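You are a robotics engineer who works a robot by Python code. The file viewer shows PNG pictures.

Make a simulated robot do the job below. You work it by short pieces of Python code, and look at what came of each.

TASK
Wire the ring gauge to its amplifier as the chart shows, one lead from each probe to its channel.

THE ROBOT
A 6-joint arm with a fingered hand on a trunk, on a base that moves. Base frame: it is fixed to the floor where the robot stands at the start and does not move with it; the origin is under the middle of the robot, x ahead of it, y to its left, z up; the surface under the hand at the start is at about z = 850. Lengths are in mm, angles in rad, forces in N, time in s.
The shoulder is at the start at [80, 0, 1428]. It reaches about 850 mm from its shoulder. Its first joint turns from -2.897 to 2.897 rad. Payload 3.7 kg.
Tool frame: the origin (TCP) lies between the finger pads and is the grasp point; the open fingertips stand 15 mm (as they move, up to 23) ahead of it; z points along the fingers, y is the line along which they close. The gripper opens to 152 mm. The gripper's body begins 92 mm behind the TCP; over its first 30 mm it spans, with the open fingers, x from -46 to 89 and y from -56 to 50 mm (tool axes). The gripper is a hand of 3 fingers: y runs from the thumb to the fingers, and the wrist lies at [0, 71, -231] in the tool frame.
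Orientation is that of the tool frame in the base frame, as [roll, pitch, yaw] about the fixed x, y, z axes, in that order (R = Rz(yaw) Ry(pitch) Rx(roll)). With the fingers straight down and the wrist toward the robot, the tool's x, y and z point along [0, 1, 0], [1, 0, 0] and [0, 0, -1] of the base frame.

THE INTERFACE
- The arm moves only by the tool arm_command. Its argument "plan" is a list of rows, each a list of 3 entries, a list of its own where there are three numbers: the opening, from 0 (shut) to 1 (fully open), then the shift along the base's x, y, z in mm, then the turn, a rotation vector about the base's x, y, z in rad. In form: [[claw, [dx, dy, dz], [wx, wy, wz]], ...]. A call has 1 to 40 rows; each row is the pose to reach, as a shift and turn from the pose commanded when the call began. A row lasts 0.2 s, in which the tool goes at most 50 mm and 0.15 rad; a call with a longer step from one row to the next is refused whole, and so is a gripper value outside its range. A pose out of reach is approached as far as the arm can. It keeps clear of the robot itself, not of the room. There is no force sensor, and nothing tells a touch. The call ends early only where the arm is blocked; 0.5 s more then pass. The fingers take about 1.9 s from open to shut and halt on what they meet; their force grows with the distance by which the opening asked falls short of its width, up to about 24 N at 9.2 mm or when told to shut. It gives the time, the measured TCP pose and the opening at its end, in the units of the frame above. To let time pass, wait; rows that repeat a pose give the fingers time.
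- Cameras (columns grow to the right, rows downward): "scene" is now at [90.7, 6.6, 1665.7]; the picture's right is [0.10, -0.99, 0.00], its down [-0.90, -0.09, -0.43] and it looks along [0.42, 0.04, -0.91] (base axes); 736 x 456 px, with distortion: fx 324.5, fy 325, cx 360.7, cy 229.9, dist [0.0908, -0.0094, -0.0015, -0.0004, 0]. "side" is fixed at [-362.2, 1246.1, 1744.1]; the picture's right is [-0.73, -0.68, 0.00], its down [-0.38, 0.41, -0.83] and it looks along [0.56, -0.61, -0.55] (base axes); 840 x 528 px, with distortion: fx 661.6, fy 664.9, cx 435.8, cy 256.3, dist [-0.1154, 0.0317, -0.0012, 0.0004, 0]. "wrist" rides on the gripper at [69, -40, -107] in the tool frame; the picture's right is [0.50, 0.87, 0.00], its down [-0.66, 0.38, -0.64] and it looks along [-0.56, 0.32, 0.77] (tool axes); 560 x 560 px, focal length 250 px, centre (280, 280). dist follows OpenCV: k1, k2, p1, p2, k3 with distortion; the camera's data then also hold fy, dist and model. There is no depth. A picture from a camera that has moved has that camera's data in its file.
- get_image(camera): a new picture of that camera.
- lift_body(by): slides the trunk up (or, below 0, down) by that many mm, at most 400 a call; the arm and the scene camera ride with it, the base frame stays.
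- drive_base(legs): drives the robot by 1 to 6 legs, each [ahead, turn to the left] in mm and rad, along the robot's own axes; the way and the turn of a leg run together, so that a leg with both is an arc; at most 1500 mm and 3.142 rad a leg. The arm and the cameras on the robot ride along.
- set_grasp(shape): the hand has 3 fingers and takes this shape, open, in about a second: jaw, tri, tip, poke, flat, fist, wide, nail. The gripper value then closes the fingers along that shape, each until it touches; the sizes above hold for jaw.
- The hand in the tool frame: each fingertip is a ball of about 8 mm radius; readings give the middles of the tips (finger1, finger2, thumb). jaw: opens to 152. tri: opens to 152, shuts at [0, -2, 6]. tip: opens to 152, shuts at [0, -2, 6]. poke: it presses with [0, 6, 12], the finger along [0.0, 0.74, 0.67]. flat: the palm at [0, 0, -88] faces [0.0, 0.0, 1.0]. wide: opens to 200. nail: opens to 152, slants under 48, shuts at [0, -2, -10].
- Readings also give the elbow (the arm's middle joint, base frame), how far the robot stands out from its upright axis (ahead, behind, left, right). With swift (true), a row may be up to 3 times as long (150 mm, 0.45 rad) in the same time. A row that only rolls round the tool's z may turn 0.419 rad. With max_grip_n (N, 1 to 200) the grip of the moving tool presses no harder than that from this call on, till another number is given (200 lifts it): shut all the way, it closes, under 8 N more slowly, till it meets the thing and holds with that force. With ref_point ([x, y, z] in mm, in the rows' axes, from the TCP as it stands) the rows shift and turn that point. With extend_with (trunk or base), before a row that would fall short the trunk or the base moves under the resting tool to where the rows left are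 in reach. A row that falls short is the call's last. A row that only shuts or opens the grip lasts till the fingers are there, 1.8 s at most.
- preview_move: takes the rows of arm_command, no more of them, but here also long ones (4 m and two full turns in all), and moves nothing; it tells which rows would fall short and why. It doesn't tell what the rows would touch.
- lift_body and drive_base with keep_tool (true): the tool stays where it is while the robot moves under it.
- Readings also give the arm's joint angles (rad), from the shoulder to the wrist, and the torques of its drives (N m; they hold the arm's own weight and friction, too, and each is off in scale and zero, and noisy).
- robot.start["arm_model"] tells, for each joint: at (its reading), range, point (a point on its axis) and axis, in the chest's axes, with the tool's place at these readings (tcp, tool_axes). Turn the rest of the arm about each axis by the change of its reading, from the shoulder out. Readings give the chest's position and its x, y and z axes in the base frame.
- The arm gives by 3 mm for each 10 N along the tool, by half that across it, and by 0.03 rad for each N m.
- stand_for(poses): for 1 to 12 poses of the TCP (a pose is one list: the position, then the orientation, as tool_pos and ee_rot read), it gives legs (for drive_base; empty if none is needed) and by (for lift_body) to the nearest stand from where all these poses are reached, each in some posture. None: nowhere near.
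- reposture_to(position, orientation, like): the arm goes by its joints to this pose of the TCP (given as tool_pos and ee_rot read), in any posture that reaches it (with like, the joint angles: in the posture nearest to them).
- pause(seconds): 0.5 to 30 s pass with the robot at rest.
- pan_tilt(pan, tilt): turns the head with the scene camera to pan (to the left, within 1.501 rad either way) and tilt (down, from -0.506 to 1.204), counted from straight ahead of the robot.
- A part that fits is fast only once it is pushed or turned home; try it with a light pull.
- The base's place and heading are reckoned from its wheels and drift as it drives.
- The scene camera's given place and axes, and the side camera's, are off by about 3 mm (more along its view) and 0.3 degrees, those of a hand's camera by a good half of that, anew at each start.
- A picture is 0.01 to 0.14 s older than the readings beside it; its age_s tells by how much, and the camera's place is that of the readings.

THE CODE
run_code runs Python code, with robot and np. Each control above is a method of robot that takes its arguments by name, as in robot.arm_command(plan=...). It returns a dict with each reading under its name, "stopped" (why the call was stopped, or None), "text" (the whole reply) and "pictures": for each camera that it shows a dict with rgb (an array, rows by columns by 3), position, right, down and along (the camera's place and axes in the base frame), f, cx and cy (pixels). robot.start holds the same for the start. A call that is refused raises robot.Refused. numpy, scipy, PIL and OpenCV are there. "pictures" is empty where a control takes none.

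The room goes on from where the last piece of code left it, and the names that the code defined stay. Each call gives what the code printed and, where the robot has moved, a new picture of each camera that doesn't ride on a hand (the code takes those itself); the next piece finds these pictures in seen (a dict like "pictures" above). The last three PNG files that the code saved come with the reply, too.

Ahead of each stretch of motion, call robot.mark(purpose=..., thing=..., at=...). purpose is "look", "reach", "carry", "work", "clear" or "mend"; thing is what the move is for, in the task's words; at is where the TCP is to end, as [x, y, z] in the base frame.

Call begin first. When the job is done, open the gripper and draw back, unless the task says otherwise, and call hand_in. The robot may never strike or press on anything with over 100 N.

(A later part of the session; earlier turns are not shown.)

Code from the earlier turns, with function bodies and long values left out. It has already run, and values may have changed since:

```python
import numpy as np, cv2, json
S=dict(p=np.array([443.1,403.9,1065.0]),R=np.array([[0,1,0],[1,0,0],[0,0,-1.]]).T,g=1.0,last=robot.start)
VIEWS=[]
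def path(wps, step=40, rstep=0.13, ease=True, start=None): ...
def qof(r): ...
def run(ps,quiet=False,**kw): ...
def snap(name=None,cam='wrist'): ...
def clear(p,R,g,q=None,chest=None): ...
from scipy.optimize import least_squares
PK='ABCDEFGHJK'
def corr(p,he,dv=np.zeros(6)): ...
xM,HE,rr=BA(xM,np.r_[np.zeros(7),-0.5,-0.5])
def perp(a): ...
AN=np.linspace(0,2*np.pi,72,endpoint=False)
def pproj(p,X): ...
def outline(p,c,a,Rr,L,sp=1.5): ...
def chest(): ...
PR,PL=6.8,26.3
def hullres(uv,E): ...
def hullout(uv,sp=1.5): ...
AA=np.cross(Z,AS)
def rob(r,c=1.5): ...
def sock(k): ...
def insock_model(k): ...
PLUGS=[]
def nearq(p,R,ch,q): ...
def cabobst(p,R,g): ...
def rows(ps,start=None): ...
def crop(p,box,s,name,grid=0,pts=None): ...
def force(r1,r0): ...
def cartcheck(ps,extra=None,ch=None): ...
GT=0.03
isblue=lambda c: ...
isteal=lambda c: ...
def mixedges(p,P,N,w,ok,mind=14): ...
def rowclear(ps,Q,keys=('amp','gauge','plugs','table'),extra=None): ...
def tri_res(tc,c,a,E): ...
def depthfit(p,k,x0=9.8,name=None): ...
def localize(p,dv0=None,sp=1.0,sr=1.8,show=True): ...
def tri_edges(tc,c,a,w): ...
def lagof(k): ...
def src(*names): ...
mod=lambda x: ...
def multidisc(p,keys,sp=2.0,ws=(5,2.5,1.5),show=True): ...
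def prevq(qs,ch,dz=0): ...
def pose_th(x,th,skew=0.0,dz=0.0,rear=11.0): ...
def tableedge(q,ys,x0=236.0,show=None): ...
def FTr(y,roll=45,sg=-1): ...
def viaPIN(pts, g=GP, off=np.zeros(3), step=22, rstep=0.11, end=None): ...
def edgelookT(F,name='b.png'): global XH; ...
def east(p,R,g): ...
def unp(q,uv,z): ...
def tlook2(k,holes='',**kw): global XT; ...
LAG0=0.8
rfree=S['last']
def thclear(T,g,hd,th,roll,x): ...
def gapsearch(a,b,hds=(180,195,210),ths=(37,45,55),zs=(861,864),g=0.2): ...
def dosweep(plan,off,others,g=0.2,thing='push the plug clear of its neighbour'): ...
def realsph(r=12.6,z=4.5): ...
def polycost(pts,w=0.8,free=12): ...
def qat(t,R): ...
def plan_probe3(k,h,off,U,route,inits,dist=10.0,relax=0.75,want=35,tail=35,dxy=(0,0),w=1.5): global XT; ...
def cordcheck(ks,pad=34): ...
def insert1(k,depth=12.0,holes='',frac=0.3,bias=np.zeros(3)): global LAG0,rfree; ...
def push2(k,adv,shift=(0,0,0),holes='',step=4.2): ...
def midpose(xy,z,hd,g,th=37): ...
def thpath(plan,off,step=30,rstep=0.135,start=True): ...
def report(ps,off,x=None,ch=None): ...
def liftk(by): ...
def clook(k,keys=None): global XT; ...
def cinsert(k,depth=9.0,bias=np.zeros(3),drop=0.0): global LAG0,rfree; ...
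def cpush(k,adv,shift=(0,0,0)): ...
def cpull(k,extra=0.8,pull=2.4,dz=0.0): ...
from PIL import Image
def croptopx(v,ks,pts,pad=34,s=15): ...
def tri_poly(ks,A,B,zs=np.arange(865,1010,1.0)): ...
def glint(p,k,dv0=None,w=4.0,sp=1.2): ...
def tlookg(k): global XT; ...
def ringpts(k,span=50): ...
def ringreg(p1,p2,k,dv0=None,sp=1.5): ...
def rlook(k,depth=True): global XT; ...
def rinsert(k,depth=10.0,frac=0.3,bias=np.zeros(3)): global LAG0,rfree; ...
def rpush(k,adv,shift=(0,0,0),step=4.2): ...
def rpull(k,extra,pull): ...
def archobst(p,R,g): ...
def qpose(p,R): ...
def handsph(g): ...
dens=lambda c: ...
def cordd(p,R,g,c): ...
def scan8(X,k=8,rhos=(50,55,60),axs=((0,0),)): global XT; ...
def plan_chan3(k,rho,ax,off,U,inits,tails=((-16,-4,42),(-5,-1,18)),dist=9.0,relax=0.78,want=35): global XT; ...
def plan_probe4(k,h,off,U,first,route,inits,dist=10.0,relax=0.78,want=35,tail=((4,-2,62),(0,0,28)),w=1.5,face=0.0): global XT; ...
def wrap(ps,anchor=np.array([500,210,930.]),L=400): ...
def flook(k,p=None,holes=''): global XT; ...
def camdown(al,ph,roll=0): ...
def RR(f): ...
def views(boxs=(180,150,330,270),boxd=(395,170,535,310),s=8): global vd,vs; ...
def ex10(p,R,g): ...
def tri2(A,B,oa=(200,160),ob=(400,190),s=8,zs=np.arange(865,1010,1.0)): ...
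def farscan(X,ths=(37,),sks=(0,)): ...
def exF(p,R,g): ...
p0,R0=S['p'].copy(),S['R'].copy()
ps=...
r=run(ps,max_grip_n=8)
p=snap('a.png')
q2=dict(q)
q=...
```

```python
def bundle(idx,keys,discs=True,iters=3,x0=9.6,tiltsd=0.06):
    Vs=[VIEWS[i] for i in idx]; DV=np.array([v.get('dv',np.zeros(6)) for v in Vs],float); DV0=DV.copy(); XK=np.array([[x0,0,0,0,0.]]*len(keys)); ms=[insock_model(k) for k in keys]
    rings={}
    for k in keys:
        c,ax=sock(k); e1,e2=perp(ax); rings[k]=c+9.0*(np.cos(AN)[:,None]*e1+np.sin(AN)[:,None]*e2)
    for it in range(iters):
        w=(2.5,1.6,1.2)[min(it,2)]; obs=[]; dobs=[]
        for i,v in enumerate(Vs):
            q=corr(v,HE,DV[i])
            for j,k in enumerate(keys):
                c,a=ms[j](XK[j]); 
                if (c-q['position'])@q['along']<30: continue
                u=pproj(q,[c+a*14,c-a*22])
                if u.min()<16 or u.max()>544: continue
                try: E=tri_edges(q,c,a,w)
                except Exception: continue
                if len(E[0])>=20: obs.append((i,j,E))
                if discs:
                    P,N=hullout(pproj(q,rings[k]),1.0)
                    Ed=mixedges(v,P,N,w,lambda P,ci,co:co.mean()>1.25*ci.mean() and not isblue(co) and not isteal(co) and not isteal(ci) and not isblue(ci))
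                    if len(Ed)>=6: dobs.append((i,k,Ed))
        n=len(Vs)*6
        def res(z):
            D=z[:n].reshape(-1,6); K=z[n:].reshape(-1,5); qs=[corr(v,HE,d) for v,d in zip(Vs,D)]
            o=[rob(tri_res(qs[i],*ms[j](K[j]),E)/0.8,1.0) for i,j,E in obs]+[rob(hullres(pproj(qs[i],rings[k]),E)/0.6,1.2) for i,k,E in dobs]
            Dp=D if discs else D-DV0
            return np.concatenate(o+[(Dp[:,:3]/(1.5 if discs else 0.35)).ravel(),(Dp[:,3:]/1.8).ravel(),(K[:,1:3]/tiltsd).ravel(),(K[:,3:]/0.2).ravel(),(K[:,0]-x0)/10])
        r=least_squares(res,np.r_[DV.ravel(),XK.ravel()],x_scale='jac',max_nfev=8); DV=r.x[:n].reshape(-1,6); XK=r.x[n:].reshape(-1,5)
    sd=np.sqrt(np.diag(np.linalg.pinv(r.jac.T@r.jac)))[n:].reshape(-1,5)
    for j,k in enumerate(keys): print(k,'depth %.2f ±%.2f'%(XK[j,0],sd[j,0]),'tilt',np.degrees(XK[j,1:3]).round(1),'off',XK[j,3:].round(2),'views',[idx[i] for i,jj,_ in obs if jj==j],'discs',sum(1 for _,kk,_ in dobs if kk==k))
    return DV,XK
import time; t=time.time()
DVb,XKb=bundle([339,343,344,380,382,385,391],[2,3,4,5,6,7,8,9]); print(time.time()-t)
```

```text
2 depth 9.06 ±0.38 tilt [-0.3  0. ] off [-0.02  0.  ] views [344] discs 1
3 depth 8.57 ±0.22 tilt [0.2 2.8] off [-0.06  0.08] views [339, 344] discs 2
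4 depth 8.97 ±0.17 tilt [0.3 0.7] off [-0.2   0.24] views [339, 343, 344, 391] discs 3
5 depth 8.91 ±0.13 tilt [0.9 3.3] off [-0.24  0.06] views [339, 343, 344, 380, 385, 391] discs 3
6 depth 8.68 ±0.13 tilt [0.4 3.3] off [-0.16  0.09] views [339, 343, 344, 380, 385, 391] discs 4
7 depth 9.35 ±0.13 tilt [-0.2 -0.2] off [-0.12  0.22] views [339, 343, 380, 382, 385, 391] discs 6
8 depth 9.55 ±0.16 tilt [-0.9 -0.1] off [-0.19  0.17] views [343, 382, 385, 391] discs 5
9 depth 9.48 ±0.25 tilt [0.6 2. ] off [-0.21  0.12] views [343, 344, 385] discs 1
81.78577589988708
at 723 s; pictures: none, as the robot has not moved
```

```python
def tiltfit(v,k,x0=9.3):
    q=corr(v,HE,v.get('dv',np.zeros(6))); m=insock_model(k); x=np.array([x0,0,0,0,0.])
    c,a=m(x)
    if (c-q['position'])@q['along']<30 or np.linalg.norm(c-q['position'])>290: return None
    u=pproj(q,[c+a*14,c-a*22])
    if u.min()<16 or u.max()>544: return None
    for w in (2.5,1.6,1.2):
        E=tri_edges(q,*m(x),w)
        if len(E[0])<28: return None
        x=least_squares(lambda x:np.r_[rob(tri_res(q,*m(x),E)/0.45,1.0),x[1:3]/0.06,x[3:5]/0.25],x,x_scale='jac',max_nfev=10).x
    return x,len(E[0]),len(E[1])
t=time.time()
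for i,v in enumerate(VIEWS):
    if 'dv' not in v or 'r' not in v or i<90: continue
    s=''
    for k in (1,2,3,4,5,6,9):
        try: f=tiltfit(v,k)
        except Exception: f=None
        if f: s+=' | %d: %.1f (%.0f,%.0f) n%d'%(k,f[0][0],*np.degrees(f[0][1:3]),f[1])
    if s: print(i,round(v['r']['clock']),np.round(v['r']['tool_pos']).astype(int),s)
    if time.time()-t>200: print('stop',i); break
```

```text
99 170 [559 370 948]  | 2: 9.2 (-1,4) n101
100 171 [565 373 946]  | 2: 8.9 (-1,4) n106
101 172 [574 373 946]  | 2: 9.2 (-0,4) n112
102 173 [579 372 946]  | 2: 7.2 (0,3) n116
103 174 [579 371 946]  | 2: 8.2 (-0,3) n114
104 175 [546 374 951]  | 2: 8.9 (-0,5) n93 | 3: 9.5 (-0,-0) n80
105 176 [ 526  370 1002]  | 2: 9.1 (-0,6) n96 | 3: 9.6 (-0,1) n81
106 179 [551 400 959]  | 2: 9.0 (-0,5) n82 | 3: 9.5 (-1,7) n58
107 183 [576 402 945]  | 2: 9.4 (-1,3) n34 | 3: 9.0 (-1,6) n61
108 184 [577 403 946]  | 2: 9.7 (-1,3) n32 | 3: 9.2 (-2,5) n80
109 184 [577 403 946]  | 2: 10.0 (-1,2) n35 | 3: 9.1 (-2,6) n71
110 185 [576 403 946]  | 2: 10.2 (-1,1) n34 | 3: 9.0 (-1,5) n58
111 187 [529 392 999]  | 3: 9.0 (-3,1) n56
133 231 [565 120 886]  | 9: 8.8 (0,-0) n330
162 282 [550 430 986]  | 2: 9.8 (0,1) n42 | 3: 9.7 (-2,3) n67
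167 301 [575 432 948]  | 2: 11.0 (-3,5) n32 | 3: 9.2 (-2,1) n29
168 301 [582 434 947]  | 2: 10.7 (-4,4) n45 | 3: 8.8 (-2,1) n38
169 303 [581 434 947]  | 1: 9.3 (-1,0) n33 | 2: 10.6 (-2,4) n42 | 3: 8.9 (-2,1) n36
170 304 [553 431 953]  | 1: 11.2 (-1,1) n81 | 3: 12.0 (-2,4) n34
175 321 [419 240 934]  | 3: 7.5 (-0,0) n63
176 322 [424 238 924]  | 3: 7.1 (-1,0) n53
192 357 [448 307 972]  | 2: 9.0 (1,-0) n55 | 3: 8.5 (0,2) n83
193 358 [459 313 923]  | 3: 8.0 (1,1) n79
194 359 [457 314 915]  | 3: 7.9 (0,0) n53
195 360 [457 312 915]  | 3: 7.8 (1,1) n70
196 362 [469 323 925]  | 1: 7.9 (0,-1) n37 | 2: 8.1 (-1,-0) n99
197 364 [498 338 929]  | 1: 10.4 (4,2) n41
203 381 [ 581  125 1031]  | 9: 9.4 (1,1) n95
206 389 [464 324 937]  | 1: 10.5 (5,1) n29
211 394 [457 322 958]  | 1: 5.2 (-5,-3) n56
218 413 [561 338 948]  | 2: 11.7 (-1,2) n106 | 3: 9.5 (-1,4) n101
219 414 [568 338 952]  | 2: 10.7 (-1,2) n131 | 3: 9.3 (-0,4) n106
220 415 [575 341 952]  | 2: 10.3 (-1,2) n134 | 3: 8.9 (-1,4) n113
221 416 [578 340 952]  | 2: 10.3 (-1,2) n141 | 3: 8.7 (-0,4) n111
222 417 [583 341 953]  | 2: 10.4 (-1,2) n142 | 3: 9.5 (-1,4) n115
223 418 [582 339 952]  | 2: 10.1 (-1,2) n143 | 3: 9.2 (-0,4) n116 | 4: 10.1 (-1,0) n29
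224 419 [555 341 961]  | 2: 10.7 (-1,2) n119 | 3: 9.3 (-0,5) n104 | 4: 9.7 (-2,-0) n77
232 438 [560 306 951]  | 3: 9.2 (-0,5) n138 | 4: 9.7 (-2,1) n106 | 9: 9.6 (-1,1) n64
233 440 [570 306 948]  | 3: 9.2 (-0,4) n144 | 4: 9.4 (-2,1) n117 | 9: 9.6 (-1,0) n67
234 441 [577 307 947]  | 3: 8.9 (-0,4) n151 | 4: 9.1 (-2,1) n111 | 5: 5.0 (0,-2) n42 | 9: 9.6 (-1,0) n74
235 442 [581 308 948]  | 3: 8.3 (1,3) n159 | 4: 9.4 (-2,1) n114 | 5: 9.7 (-0,-1) n39 | 9: 9.3 (-0,-0) n74
236 443 [580 306 948]  | 3: 7.7 (1,2) n153 | 4: 9.3 (-2,2) n115 | 5: 9.5 (-1,-1) n40 | 9: 9.7 (-1,0) n67
237 444 [552 308 952]  | 3: 9.5 (-0,4) n124 | 4: 9.9 (-0,1) n104 | 5: 9.5 (-1,-0) n90 | 9: 9.8 (-1,1) n64
292 553 [559 274 952]  | 4: 10.7 (0,2) n127 | 5: 9.5 (-0,4) n102 | 9: 9.8 (-2,1) n73
293 554 [565 274 950]  | 4: 10.4 (0,1) n132 | 5: 9.4 (-0,4) n103 | 9: 9.4 (-1,0) n68
294 554 [566 273 949]  | 4: 10.2 (0,2) n140 | 5: 9.7 (-0,4) n109 | 9: 9.5 (-1,1) n72
295 556 [574 273 950]  | 4: 10.1 (0,1) n146 | 5: 9.4 (0,3) n111 | 9: 9.5 (-1,-1) n56
296 556 [577 274 949]  | 4: 9.8 (0,1) n154 | 5: 9.2 (0,3) n111 | 6: 7.3 (-1,-3) n38 | 9: 9.6 (-2,-0) n47
297 557 [579 274 949]  | 4: 9.7 (-0,1) n153 | 5: 9.4 (0,3) n111 | 6: 9.8 (-0,-2) n39 | 9: 9.6 (-1,0) n48
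298 558 [578 274 951]  | 4: 9.8 (0,1) n156 | 5: 9.3 (0,3) n116 | 9: 9.6 (-1,-0) n53
300 560 [ 536  220 1020]  | 5: 8.9 (1,4) n139 | 6: 9.8 (-3,-1) n101
309 581 [380 241 931]  | 6: 9.2 (-1,-2) n75
310 581 [380 241 931]  | 6: 9.2 (-1,-2) n75
322 605 [560 239 949]  | 5: 10.4 (1,4) n108 | 6: 10.6 (-2,1) n87 | 9: 10.0 (-3,-0) n41
323 606 [565 244 946]  | 5: 10.6 (1,4) n111 | 6: 9.8 (-2,1) n87 | 9: 10.0 (-3,0) n43
324 607 [574 242 949]  | 5: 10.0 (1,4) n115 | 6: 9.5 (-2,1) n94 | 9: 9.5 (1,-1) n37
325 608 [580 243 946]  | 5: 9.8 (1,4) n124 | 6: 9.0 (-2,1) n92 | 9: 9.4 (2,-1) n42
326 608 [580 244 947]  | 5: 9.9 (1,4) n128 | 6: 9.1 (-2,1) n105 | 9: 9.6 (2,-1) n40
327 609 [579 243 947]  | 5: 9.7 (1,4) n130 | 6: 8.6 (-2,1) n93 | 9: 9.4 (2,-1) n42
328 611 [ 534  215 1020]  | 5: 8.9 (1,4) n122 | 6: 9.2 (1,5) n103
337 633 [562 208 948]  | 3: 8.5 (0,3) n105 | 4: 9.0 (1,1) n82 | 5: 8.6 (1,3) n87 | 6: 8.7 (1,4) n88
338 634 [566 210 948]  | 3: 8.3 (-0,3) n116 | 4: 8.8 (0,1) n104 | 5: 8.9 (1,4) n101 | 6: 8.2 (-2,-0) n95
339 634 [569 207 948]  | 3: 8.2 (-0,3) n112 | 4: 8.8 (1,1) n105 | 5: 8.7 (1,3) n101 | 6: 8.0 (-3,-1) n89
340 635 [576 207 948]  | 4: 8.9 (1,1) n118 | 5: 8.6 (0,3) n107 | 6: 7.9 (-2,0) n74
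341 636 [580 207 949]  | 4: 8.7 (0,1) n113 | 5: 8.7 (1,3) n107 | 6: 7.5 (-5,-3) n69
342 637 [582 208 948]  | 4: 8.6 (1,1) n93 | 5: 8.5 (1,3) n106 | 6: 8.6 (1,3) n56 | 9: 8.0 (-1,-1) n29
343 638 [581 208 949]  | 4: 8.8 (-0,1) n119 | 5: 8.6 (0,3) n111 | 6: 8.5 (-0,2) n64 | 9: 8.8 (1,-1) n28
344 640 [ 536  146 1012]  | 5: 8.3 (-1,2) n47 | 9: 9.7 (0,2) n62
385 716 [562 146 947]  | 5: 8.8 (0,3) n79 | 6: 8.8 (1,3) n83 | 9: 9.5 (1,2) n50
386 717 [568 147 947]  | 5: 8.9 (0,3) n89 | 6: 8.8 (1,3) n97 | 9: 9.3 (0,1) n41
387 718 [576 144 947]  | 5: 8.7 (0,3) n78 | 6: 8.7 (1,3) n104 | 9: 9.2 (-0,1) n29
388 719 [583 146 946]  | 6: 8.5 (0,3) n103
389 720 [582 145 948]  | 6: 8.8 (0,3) n96
390 721 [580 144 948]  | 6: 8.8 (0,3) n96
391 722 [537 119 961]  | 5: 9.1 (1,3) n72 | 6: 9.0 (1,3) n77
at 723 s; pictures: none, as the robot has not moved
```

```python
for i in (369,370,371,374,375):
    v=VIEWS[i]; s=''
    for k in PK:
        try: f=tiltfit(v,k,9.8)
        except Exception: f=None
        if f: s+=' | %s: %.1f (%.0f,%.0f) n%d'%(k,f[0][0],*np.degrees(f[0][1:3]),f[1])
    print(i,s)
for i in (351,352,353,356):
    v=VIEWS[i]; s=''
    for k in PK:
        try: f=tiltfit(v,k,9.8)
        except Exception: f=None
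        if f: s+=' | %s: %.1f (%.0f,%.0f) n%d'%(k,f[0][0],*np.degrees(f[0][1:3]),f[1])
    print(i,s)
v=VIEWS[375]; q=corr(v,HE,v['dv']); q['rgb']=np.clip((v['rgb'].astype(float)/255)**0.7*255,0,255).astype(np.uint8)
crop(q,(40,0,340,270),4,'a.png',20,np.vstack([outline(q,*insock_model(k)(np.array([9.8,0,0,0,0])),PR,PL,4)[0] for k in 'ABCDEFGKJ']))
views(boxs=(195,150,345,290),boxd=(355,185,535,315),s=7)
Image.open('a.png').save('c.png')
crop(q,(40,0,340,270),4,'a.png',20,np.vstack([outline(q,*insock_model(k)(np.array([9.8,0,0,0,0])),PR,PL,4)[0] for k in 'ABCDEFGKJ']))
```

```text
369  | E: 10.6 (-0,-0) n45 | G: 8.5 (0,2) n77 | H: 9.9 (-1,-2) n36 | J: 8.8 (1,1) n79 | K: 8.9 (0,1) n101
370  | A: 9.3 (-1,0) n114 | C: 9.1 (-1,-1) n70 | D: 10.6 (-1,-1) n70 | E: 9.9 (-0,-0) n81 | K: 9.1 (0,1) n99
371  | C: 9.4 (-1,-1) n67 | D: 10.3 (-1,-1) n91 | E: 10.1 (-0,-0) n70 | G: 9.1 (-0,0) n38 | K: 8.9 (0,1) n107
374  | D: 10.1 (-1,-1) n100 | E: 9.2 (-0,-0) n81 | G: 10.3 (-0,-3) n40 | K: 8.5 (0,1) n113
375  | A: 9.8 (-1,-0) n94 | B: 9.0 (-2,0) n123 | C: 10.3 (-2,-1) n54 | E: 11.3 (0,-0) n56 | F: 10.0 (-1,-0) n58 | G: 9.6 (-1,2) n32 | J: 9.2 (2,1) n37 | K: 9.7 (0,0) n83
351  | A: 9.6 (-2,-0) n71 | E: 9.6 (-0,1) n88 | G: 8.1 (-2,2) n38 | K: 9.5 (-0,1) n60
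352  | A: 9.7 (-1,-0) n89 | K: 10.1 (-0,0) n75
353  | A: 9.8 (-1,-1) n95 | K: 9.8 (-0,1) n83
356  | A: 10.0 (-2,-1) n99 | H: 10.2 (-0,-0) n39 | J: 9.4 (0,1) n31 | K: 9.9 (-1,1) n81
at 723 s; pictures: b.png, c.png, a.png
```

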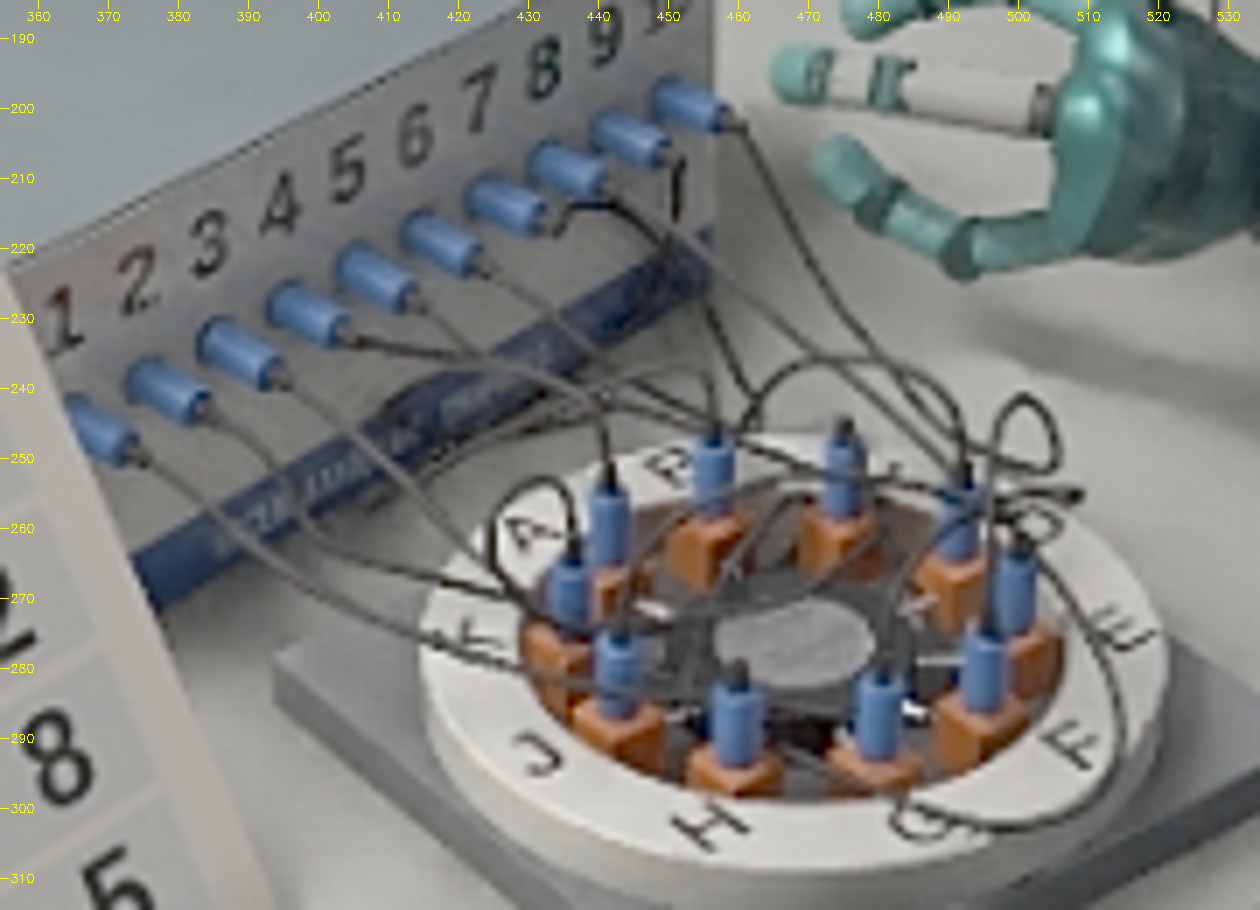

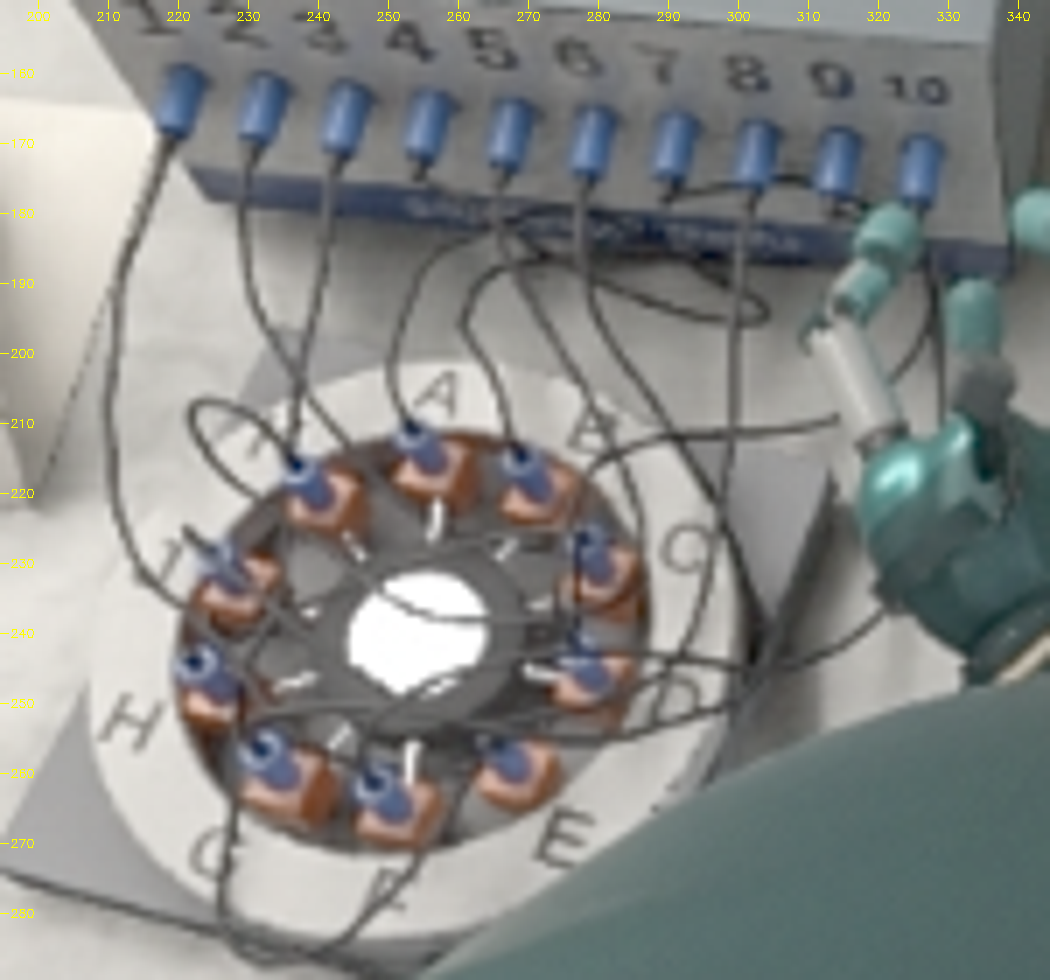

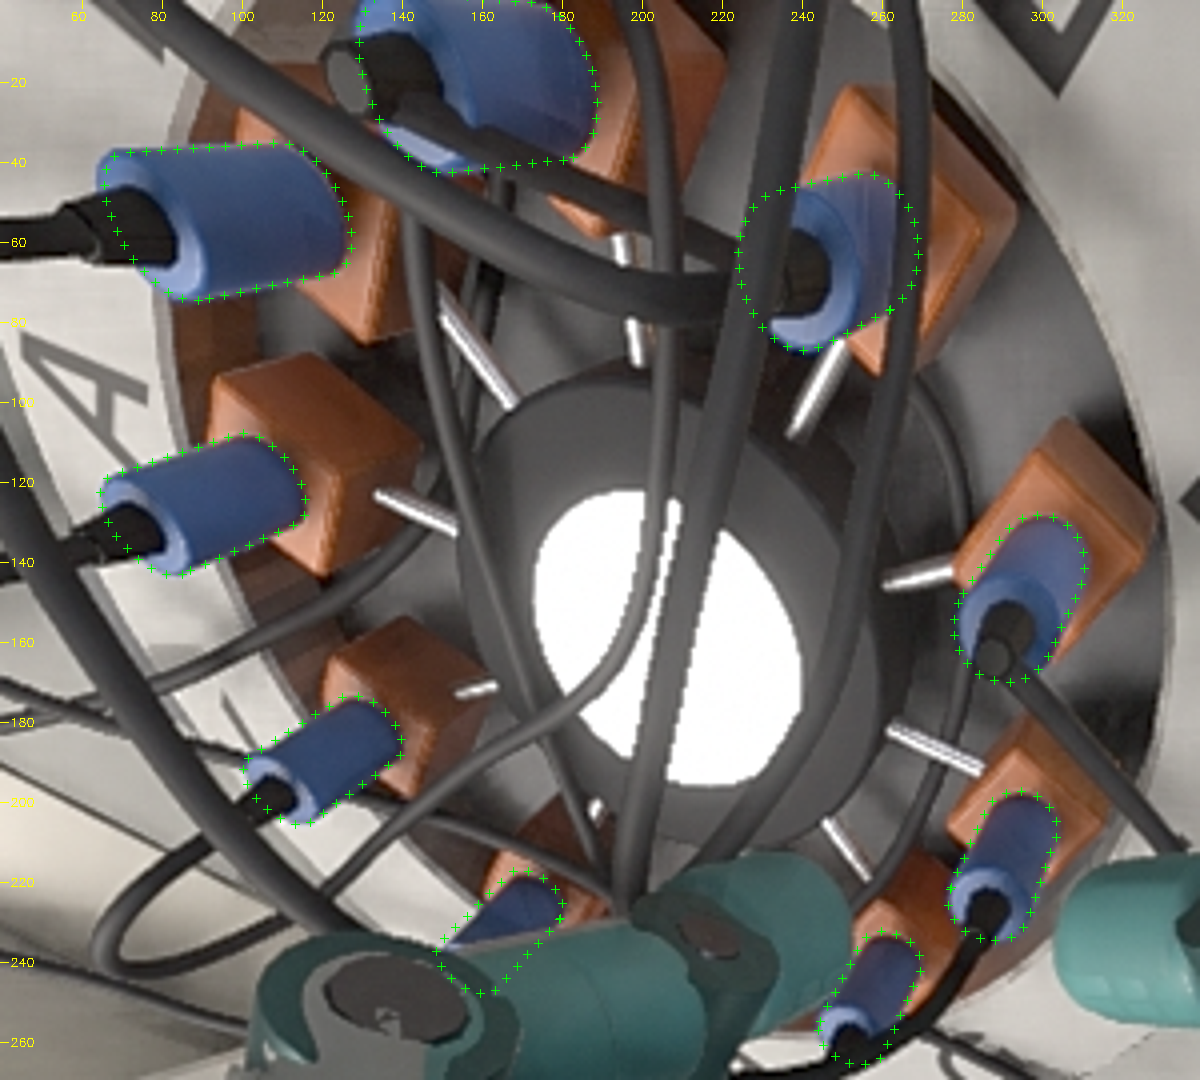

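```python
p0,R0=S['p'].copy(),S['R'].copy()
ps=path([(p0+[-14,-55,36],R0,0.52),(p0+[-40,-135,125],R0,1.0)],step=40)
Q=cartcheck(ps,cabobst); rowclear(ps,Q,('amp','plugs','table','gauge','cab','wall'),cabobst); print([round(g_,2) for _,_,g_ in ps]); print(robot.preview_move(plan=rows(ps))['text'].split('\n')[0])
```

```text
rows 9 min clearance {'table': (58, 0), 'amp': (55, 0), 'plugs': (37, 0), 'cab': (22, 0)}
  path (533, 106, 970) (522, 66, 996) (513, 35, 1030) (503, 4, 1063) (496, -17, 1088)
  q range [ 0.02 -0.17  1.14  1.82 -1.4  -0.23] [ 0.56 -0.04  1.75  2.18 -1.09  0.45]
   amp [55, 61, 69, 81, 96, 99, 99, 99, 99]
   plugs [36, 55, 75, 93, 99, 99, 99, 99, 99]
   table [58, 68, 75, 85, 95, 99, 99, 99, 99]
   gauge [82, 99, 99, 99, 99, 99, 99, 99, 99]
   cab [22, 44, 66, 87, 99, 99, 99, 99, 99]
   wall [99, 99, 99, 99, 99, 99, 99, 99, 99]
[np.float64(0.32), np.float64(0.41), np.float64(0.5), np.float64(0.59), np.float64(0.69), np.float64(0.78), np.float64(0.87), np.float64(0.96), np.float64(1.0)]
every row is in reach
at 723 s; pictures: scene, side
```

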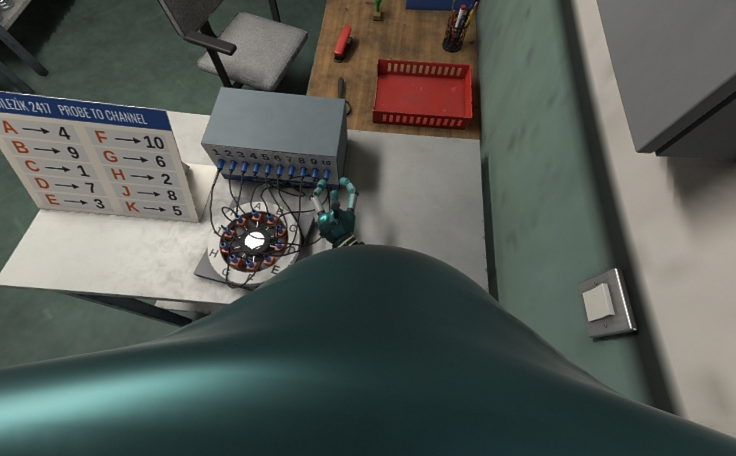

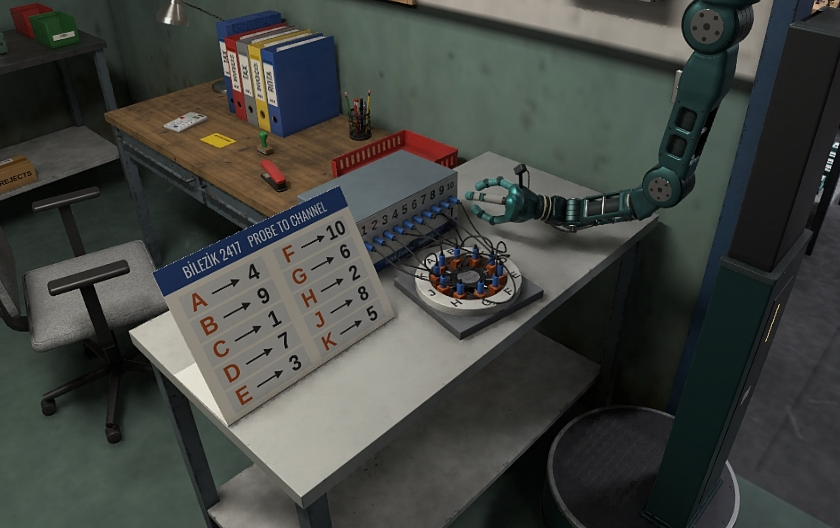

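```python
robot.mark(purpose='clear',thing='wired gauge and amplifier',at=ps[-1][0].tolist())
r=run(ps)
views(boxs=(195,145,350,292),boxd=(355,185,535,315),s=7)
# start picture beside the present one
a=robot.start['pictures']['side']['rgb']; b=snap(cam='side')['rgb']
Image.fromarray(np.vstack([a[100:450,120:690],b[100:450,120:690]])).resize((912,1120),Image.BICUBIC).save('c.png')
```

```text
t 724.8 tcp [ 496.   -16.8 1087.2] err [-0.    0.44 -1.24] rot mrad [0.38 8.67 1.93] gap 114.5 q [ 0.56 -0.17  1.76  1.82 -1.4   0.47] chest 1450.8 stopped None
at 725 s; pictures: scene, side, a.png, b.png, c.png
```

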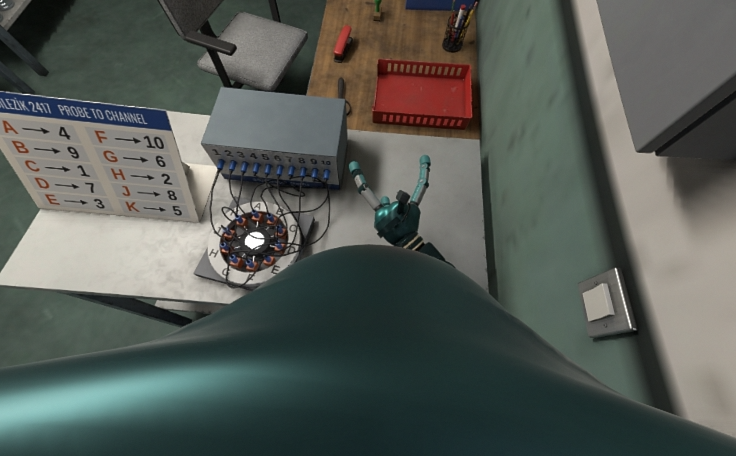

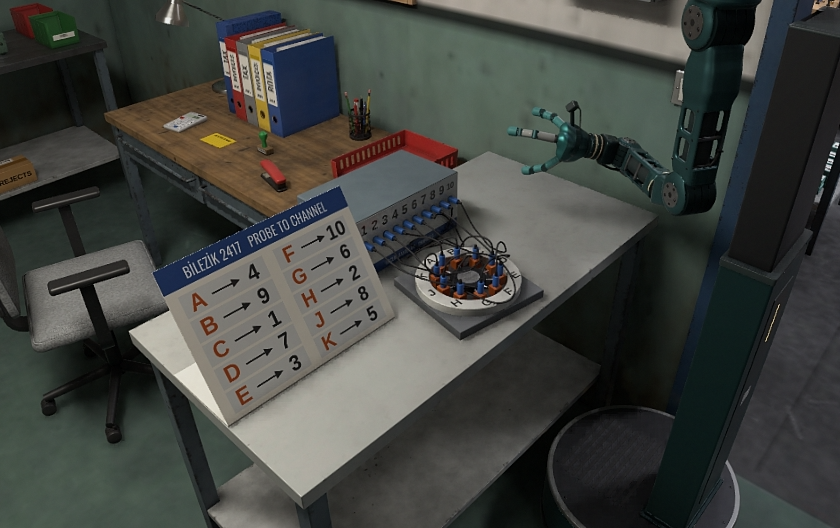

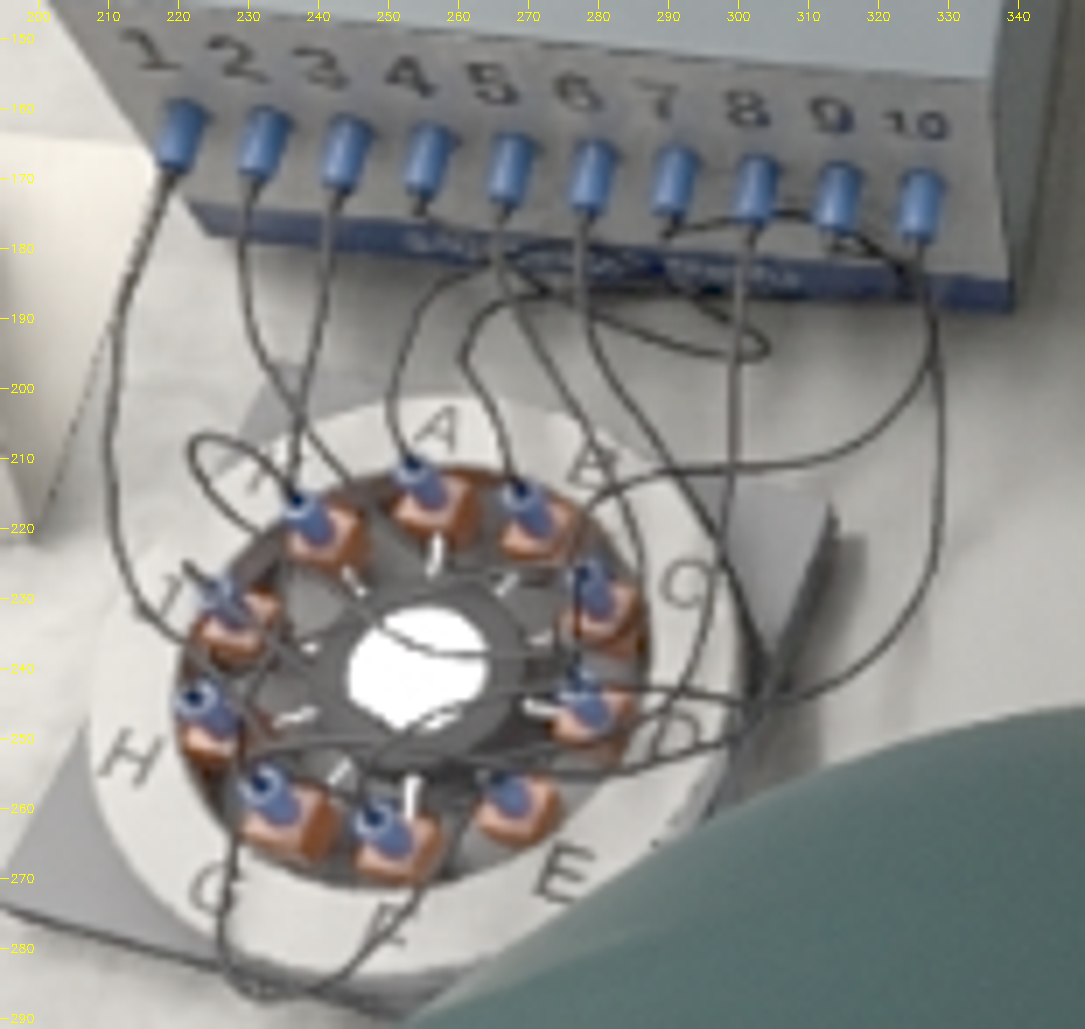

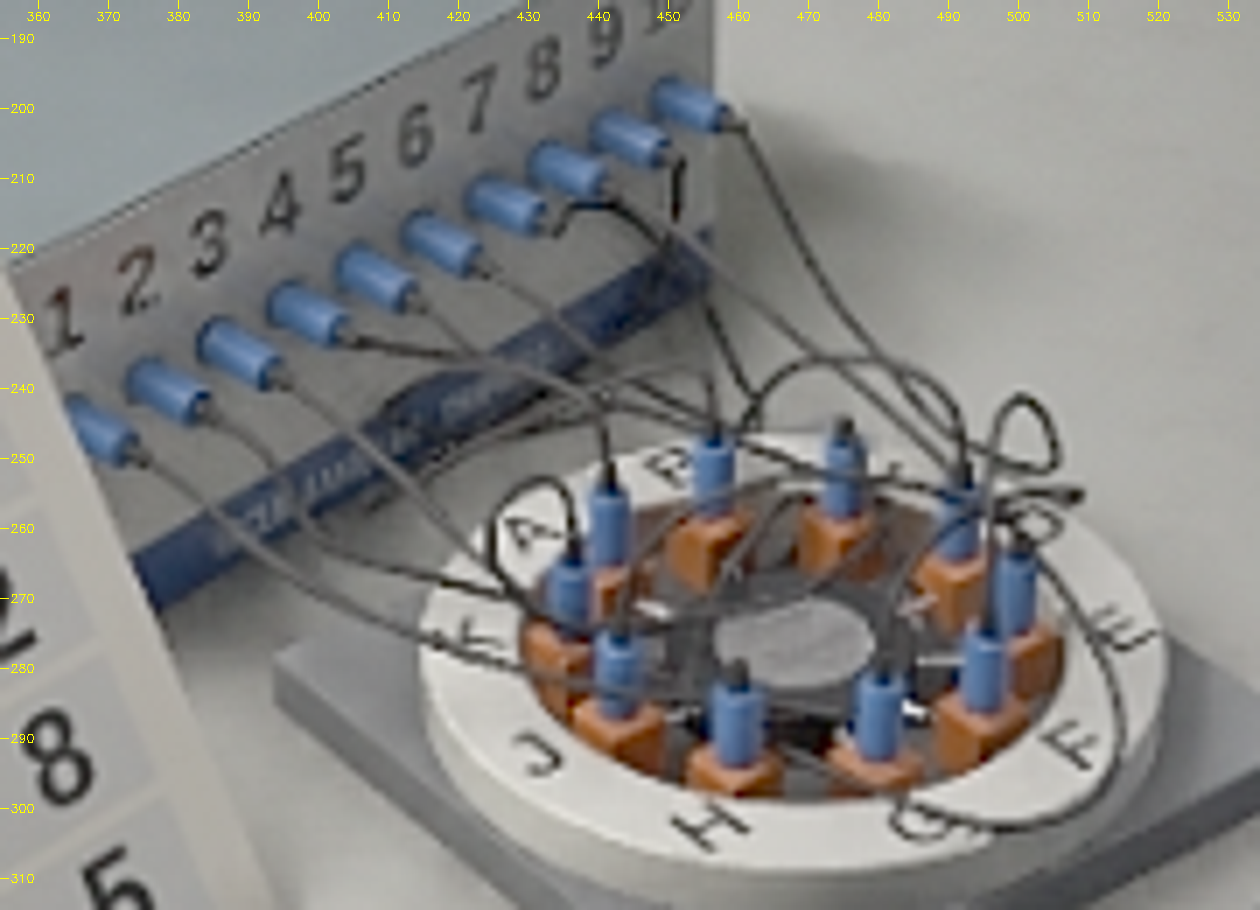

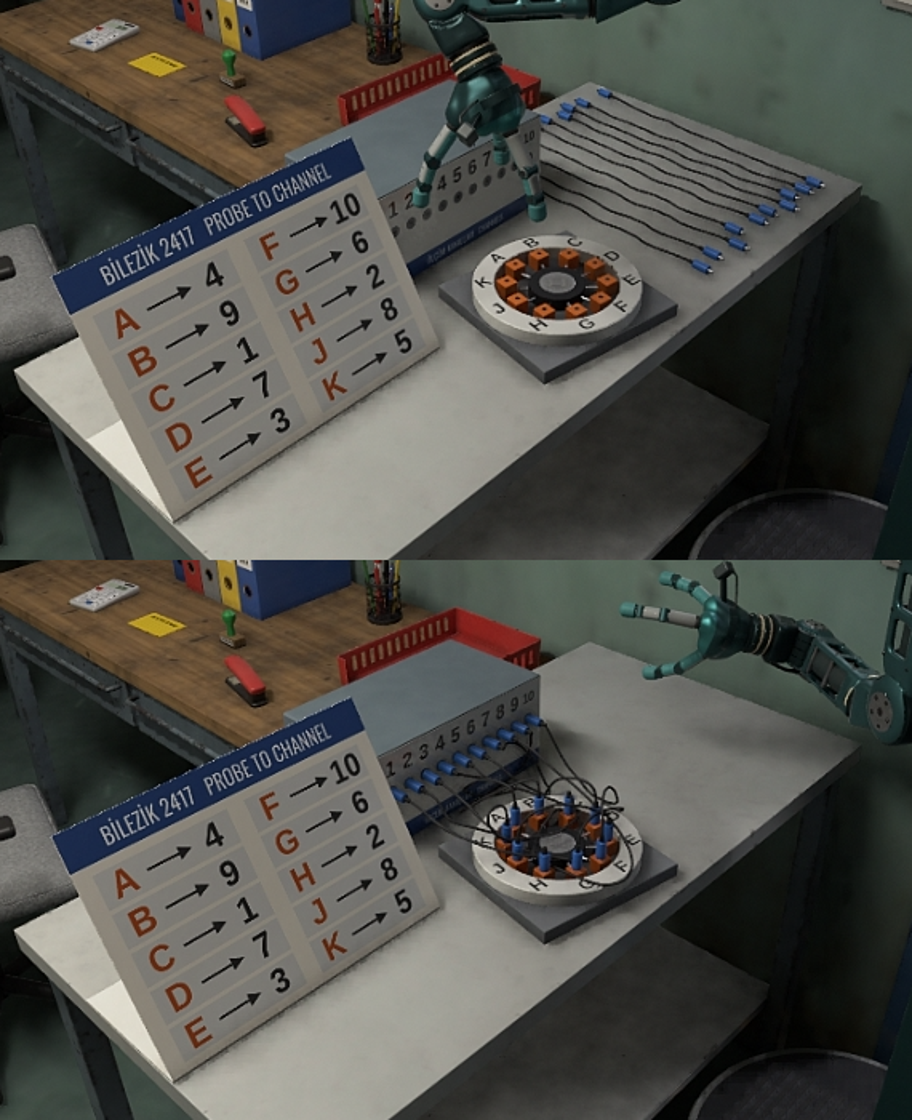

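Request:
hand_in()

```text
Handed in.
```

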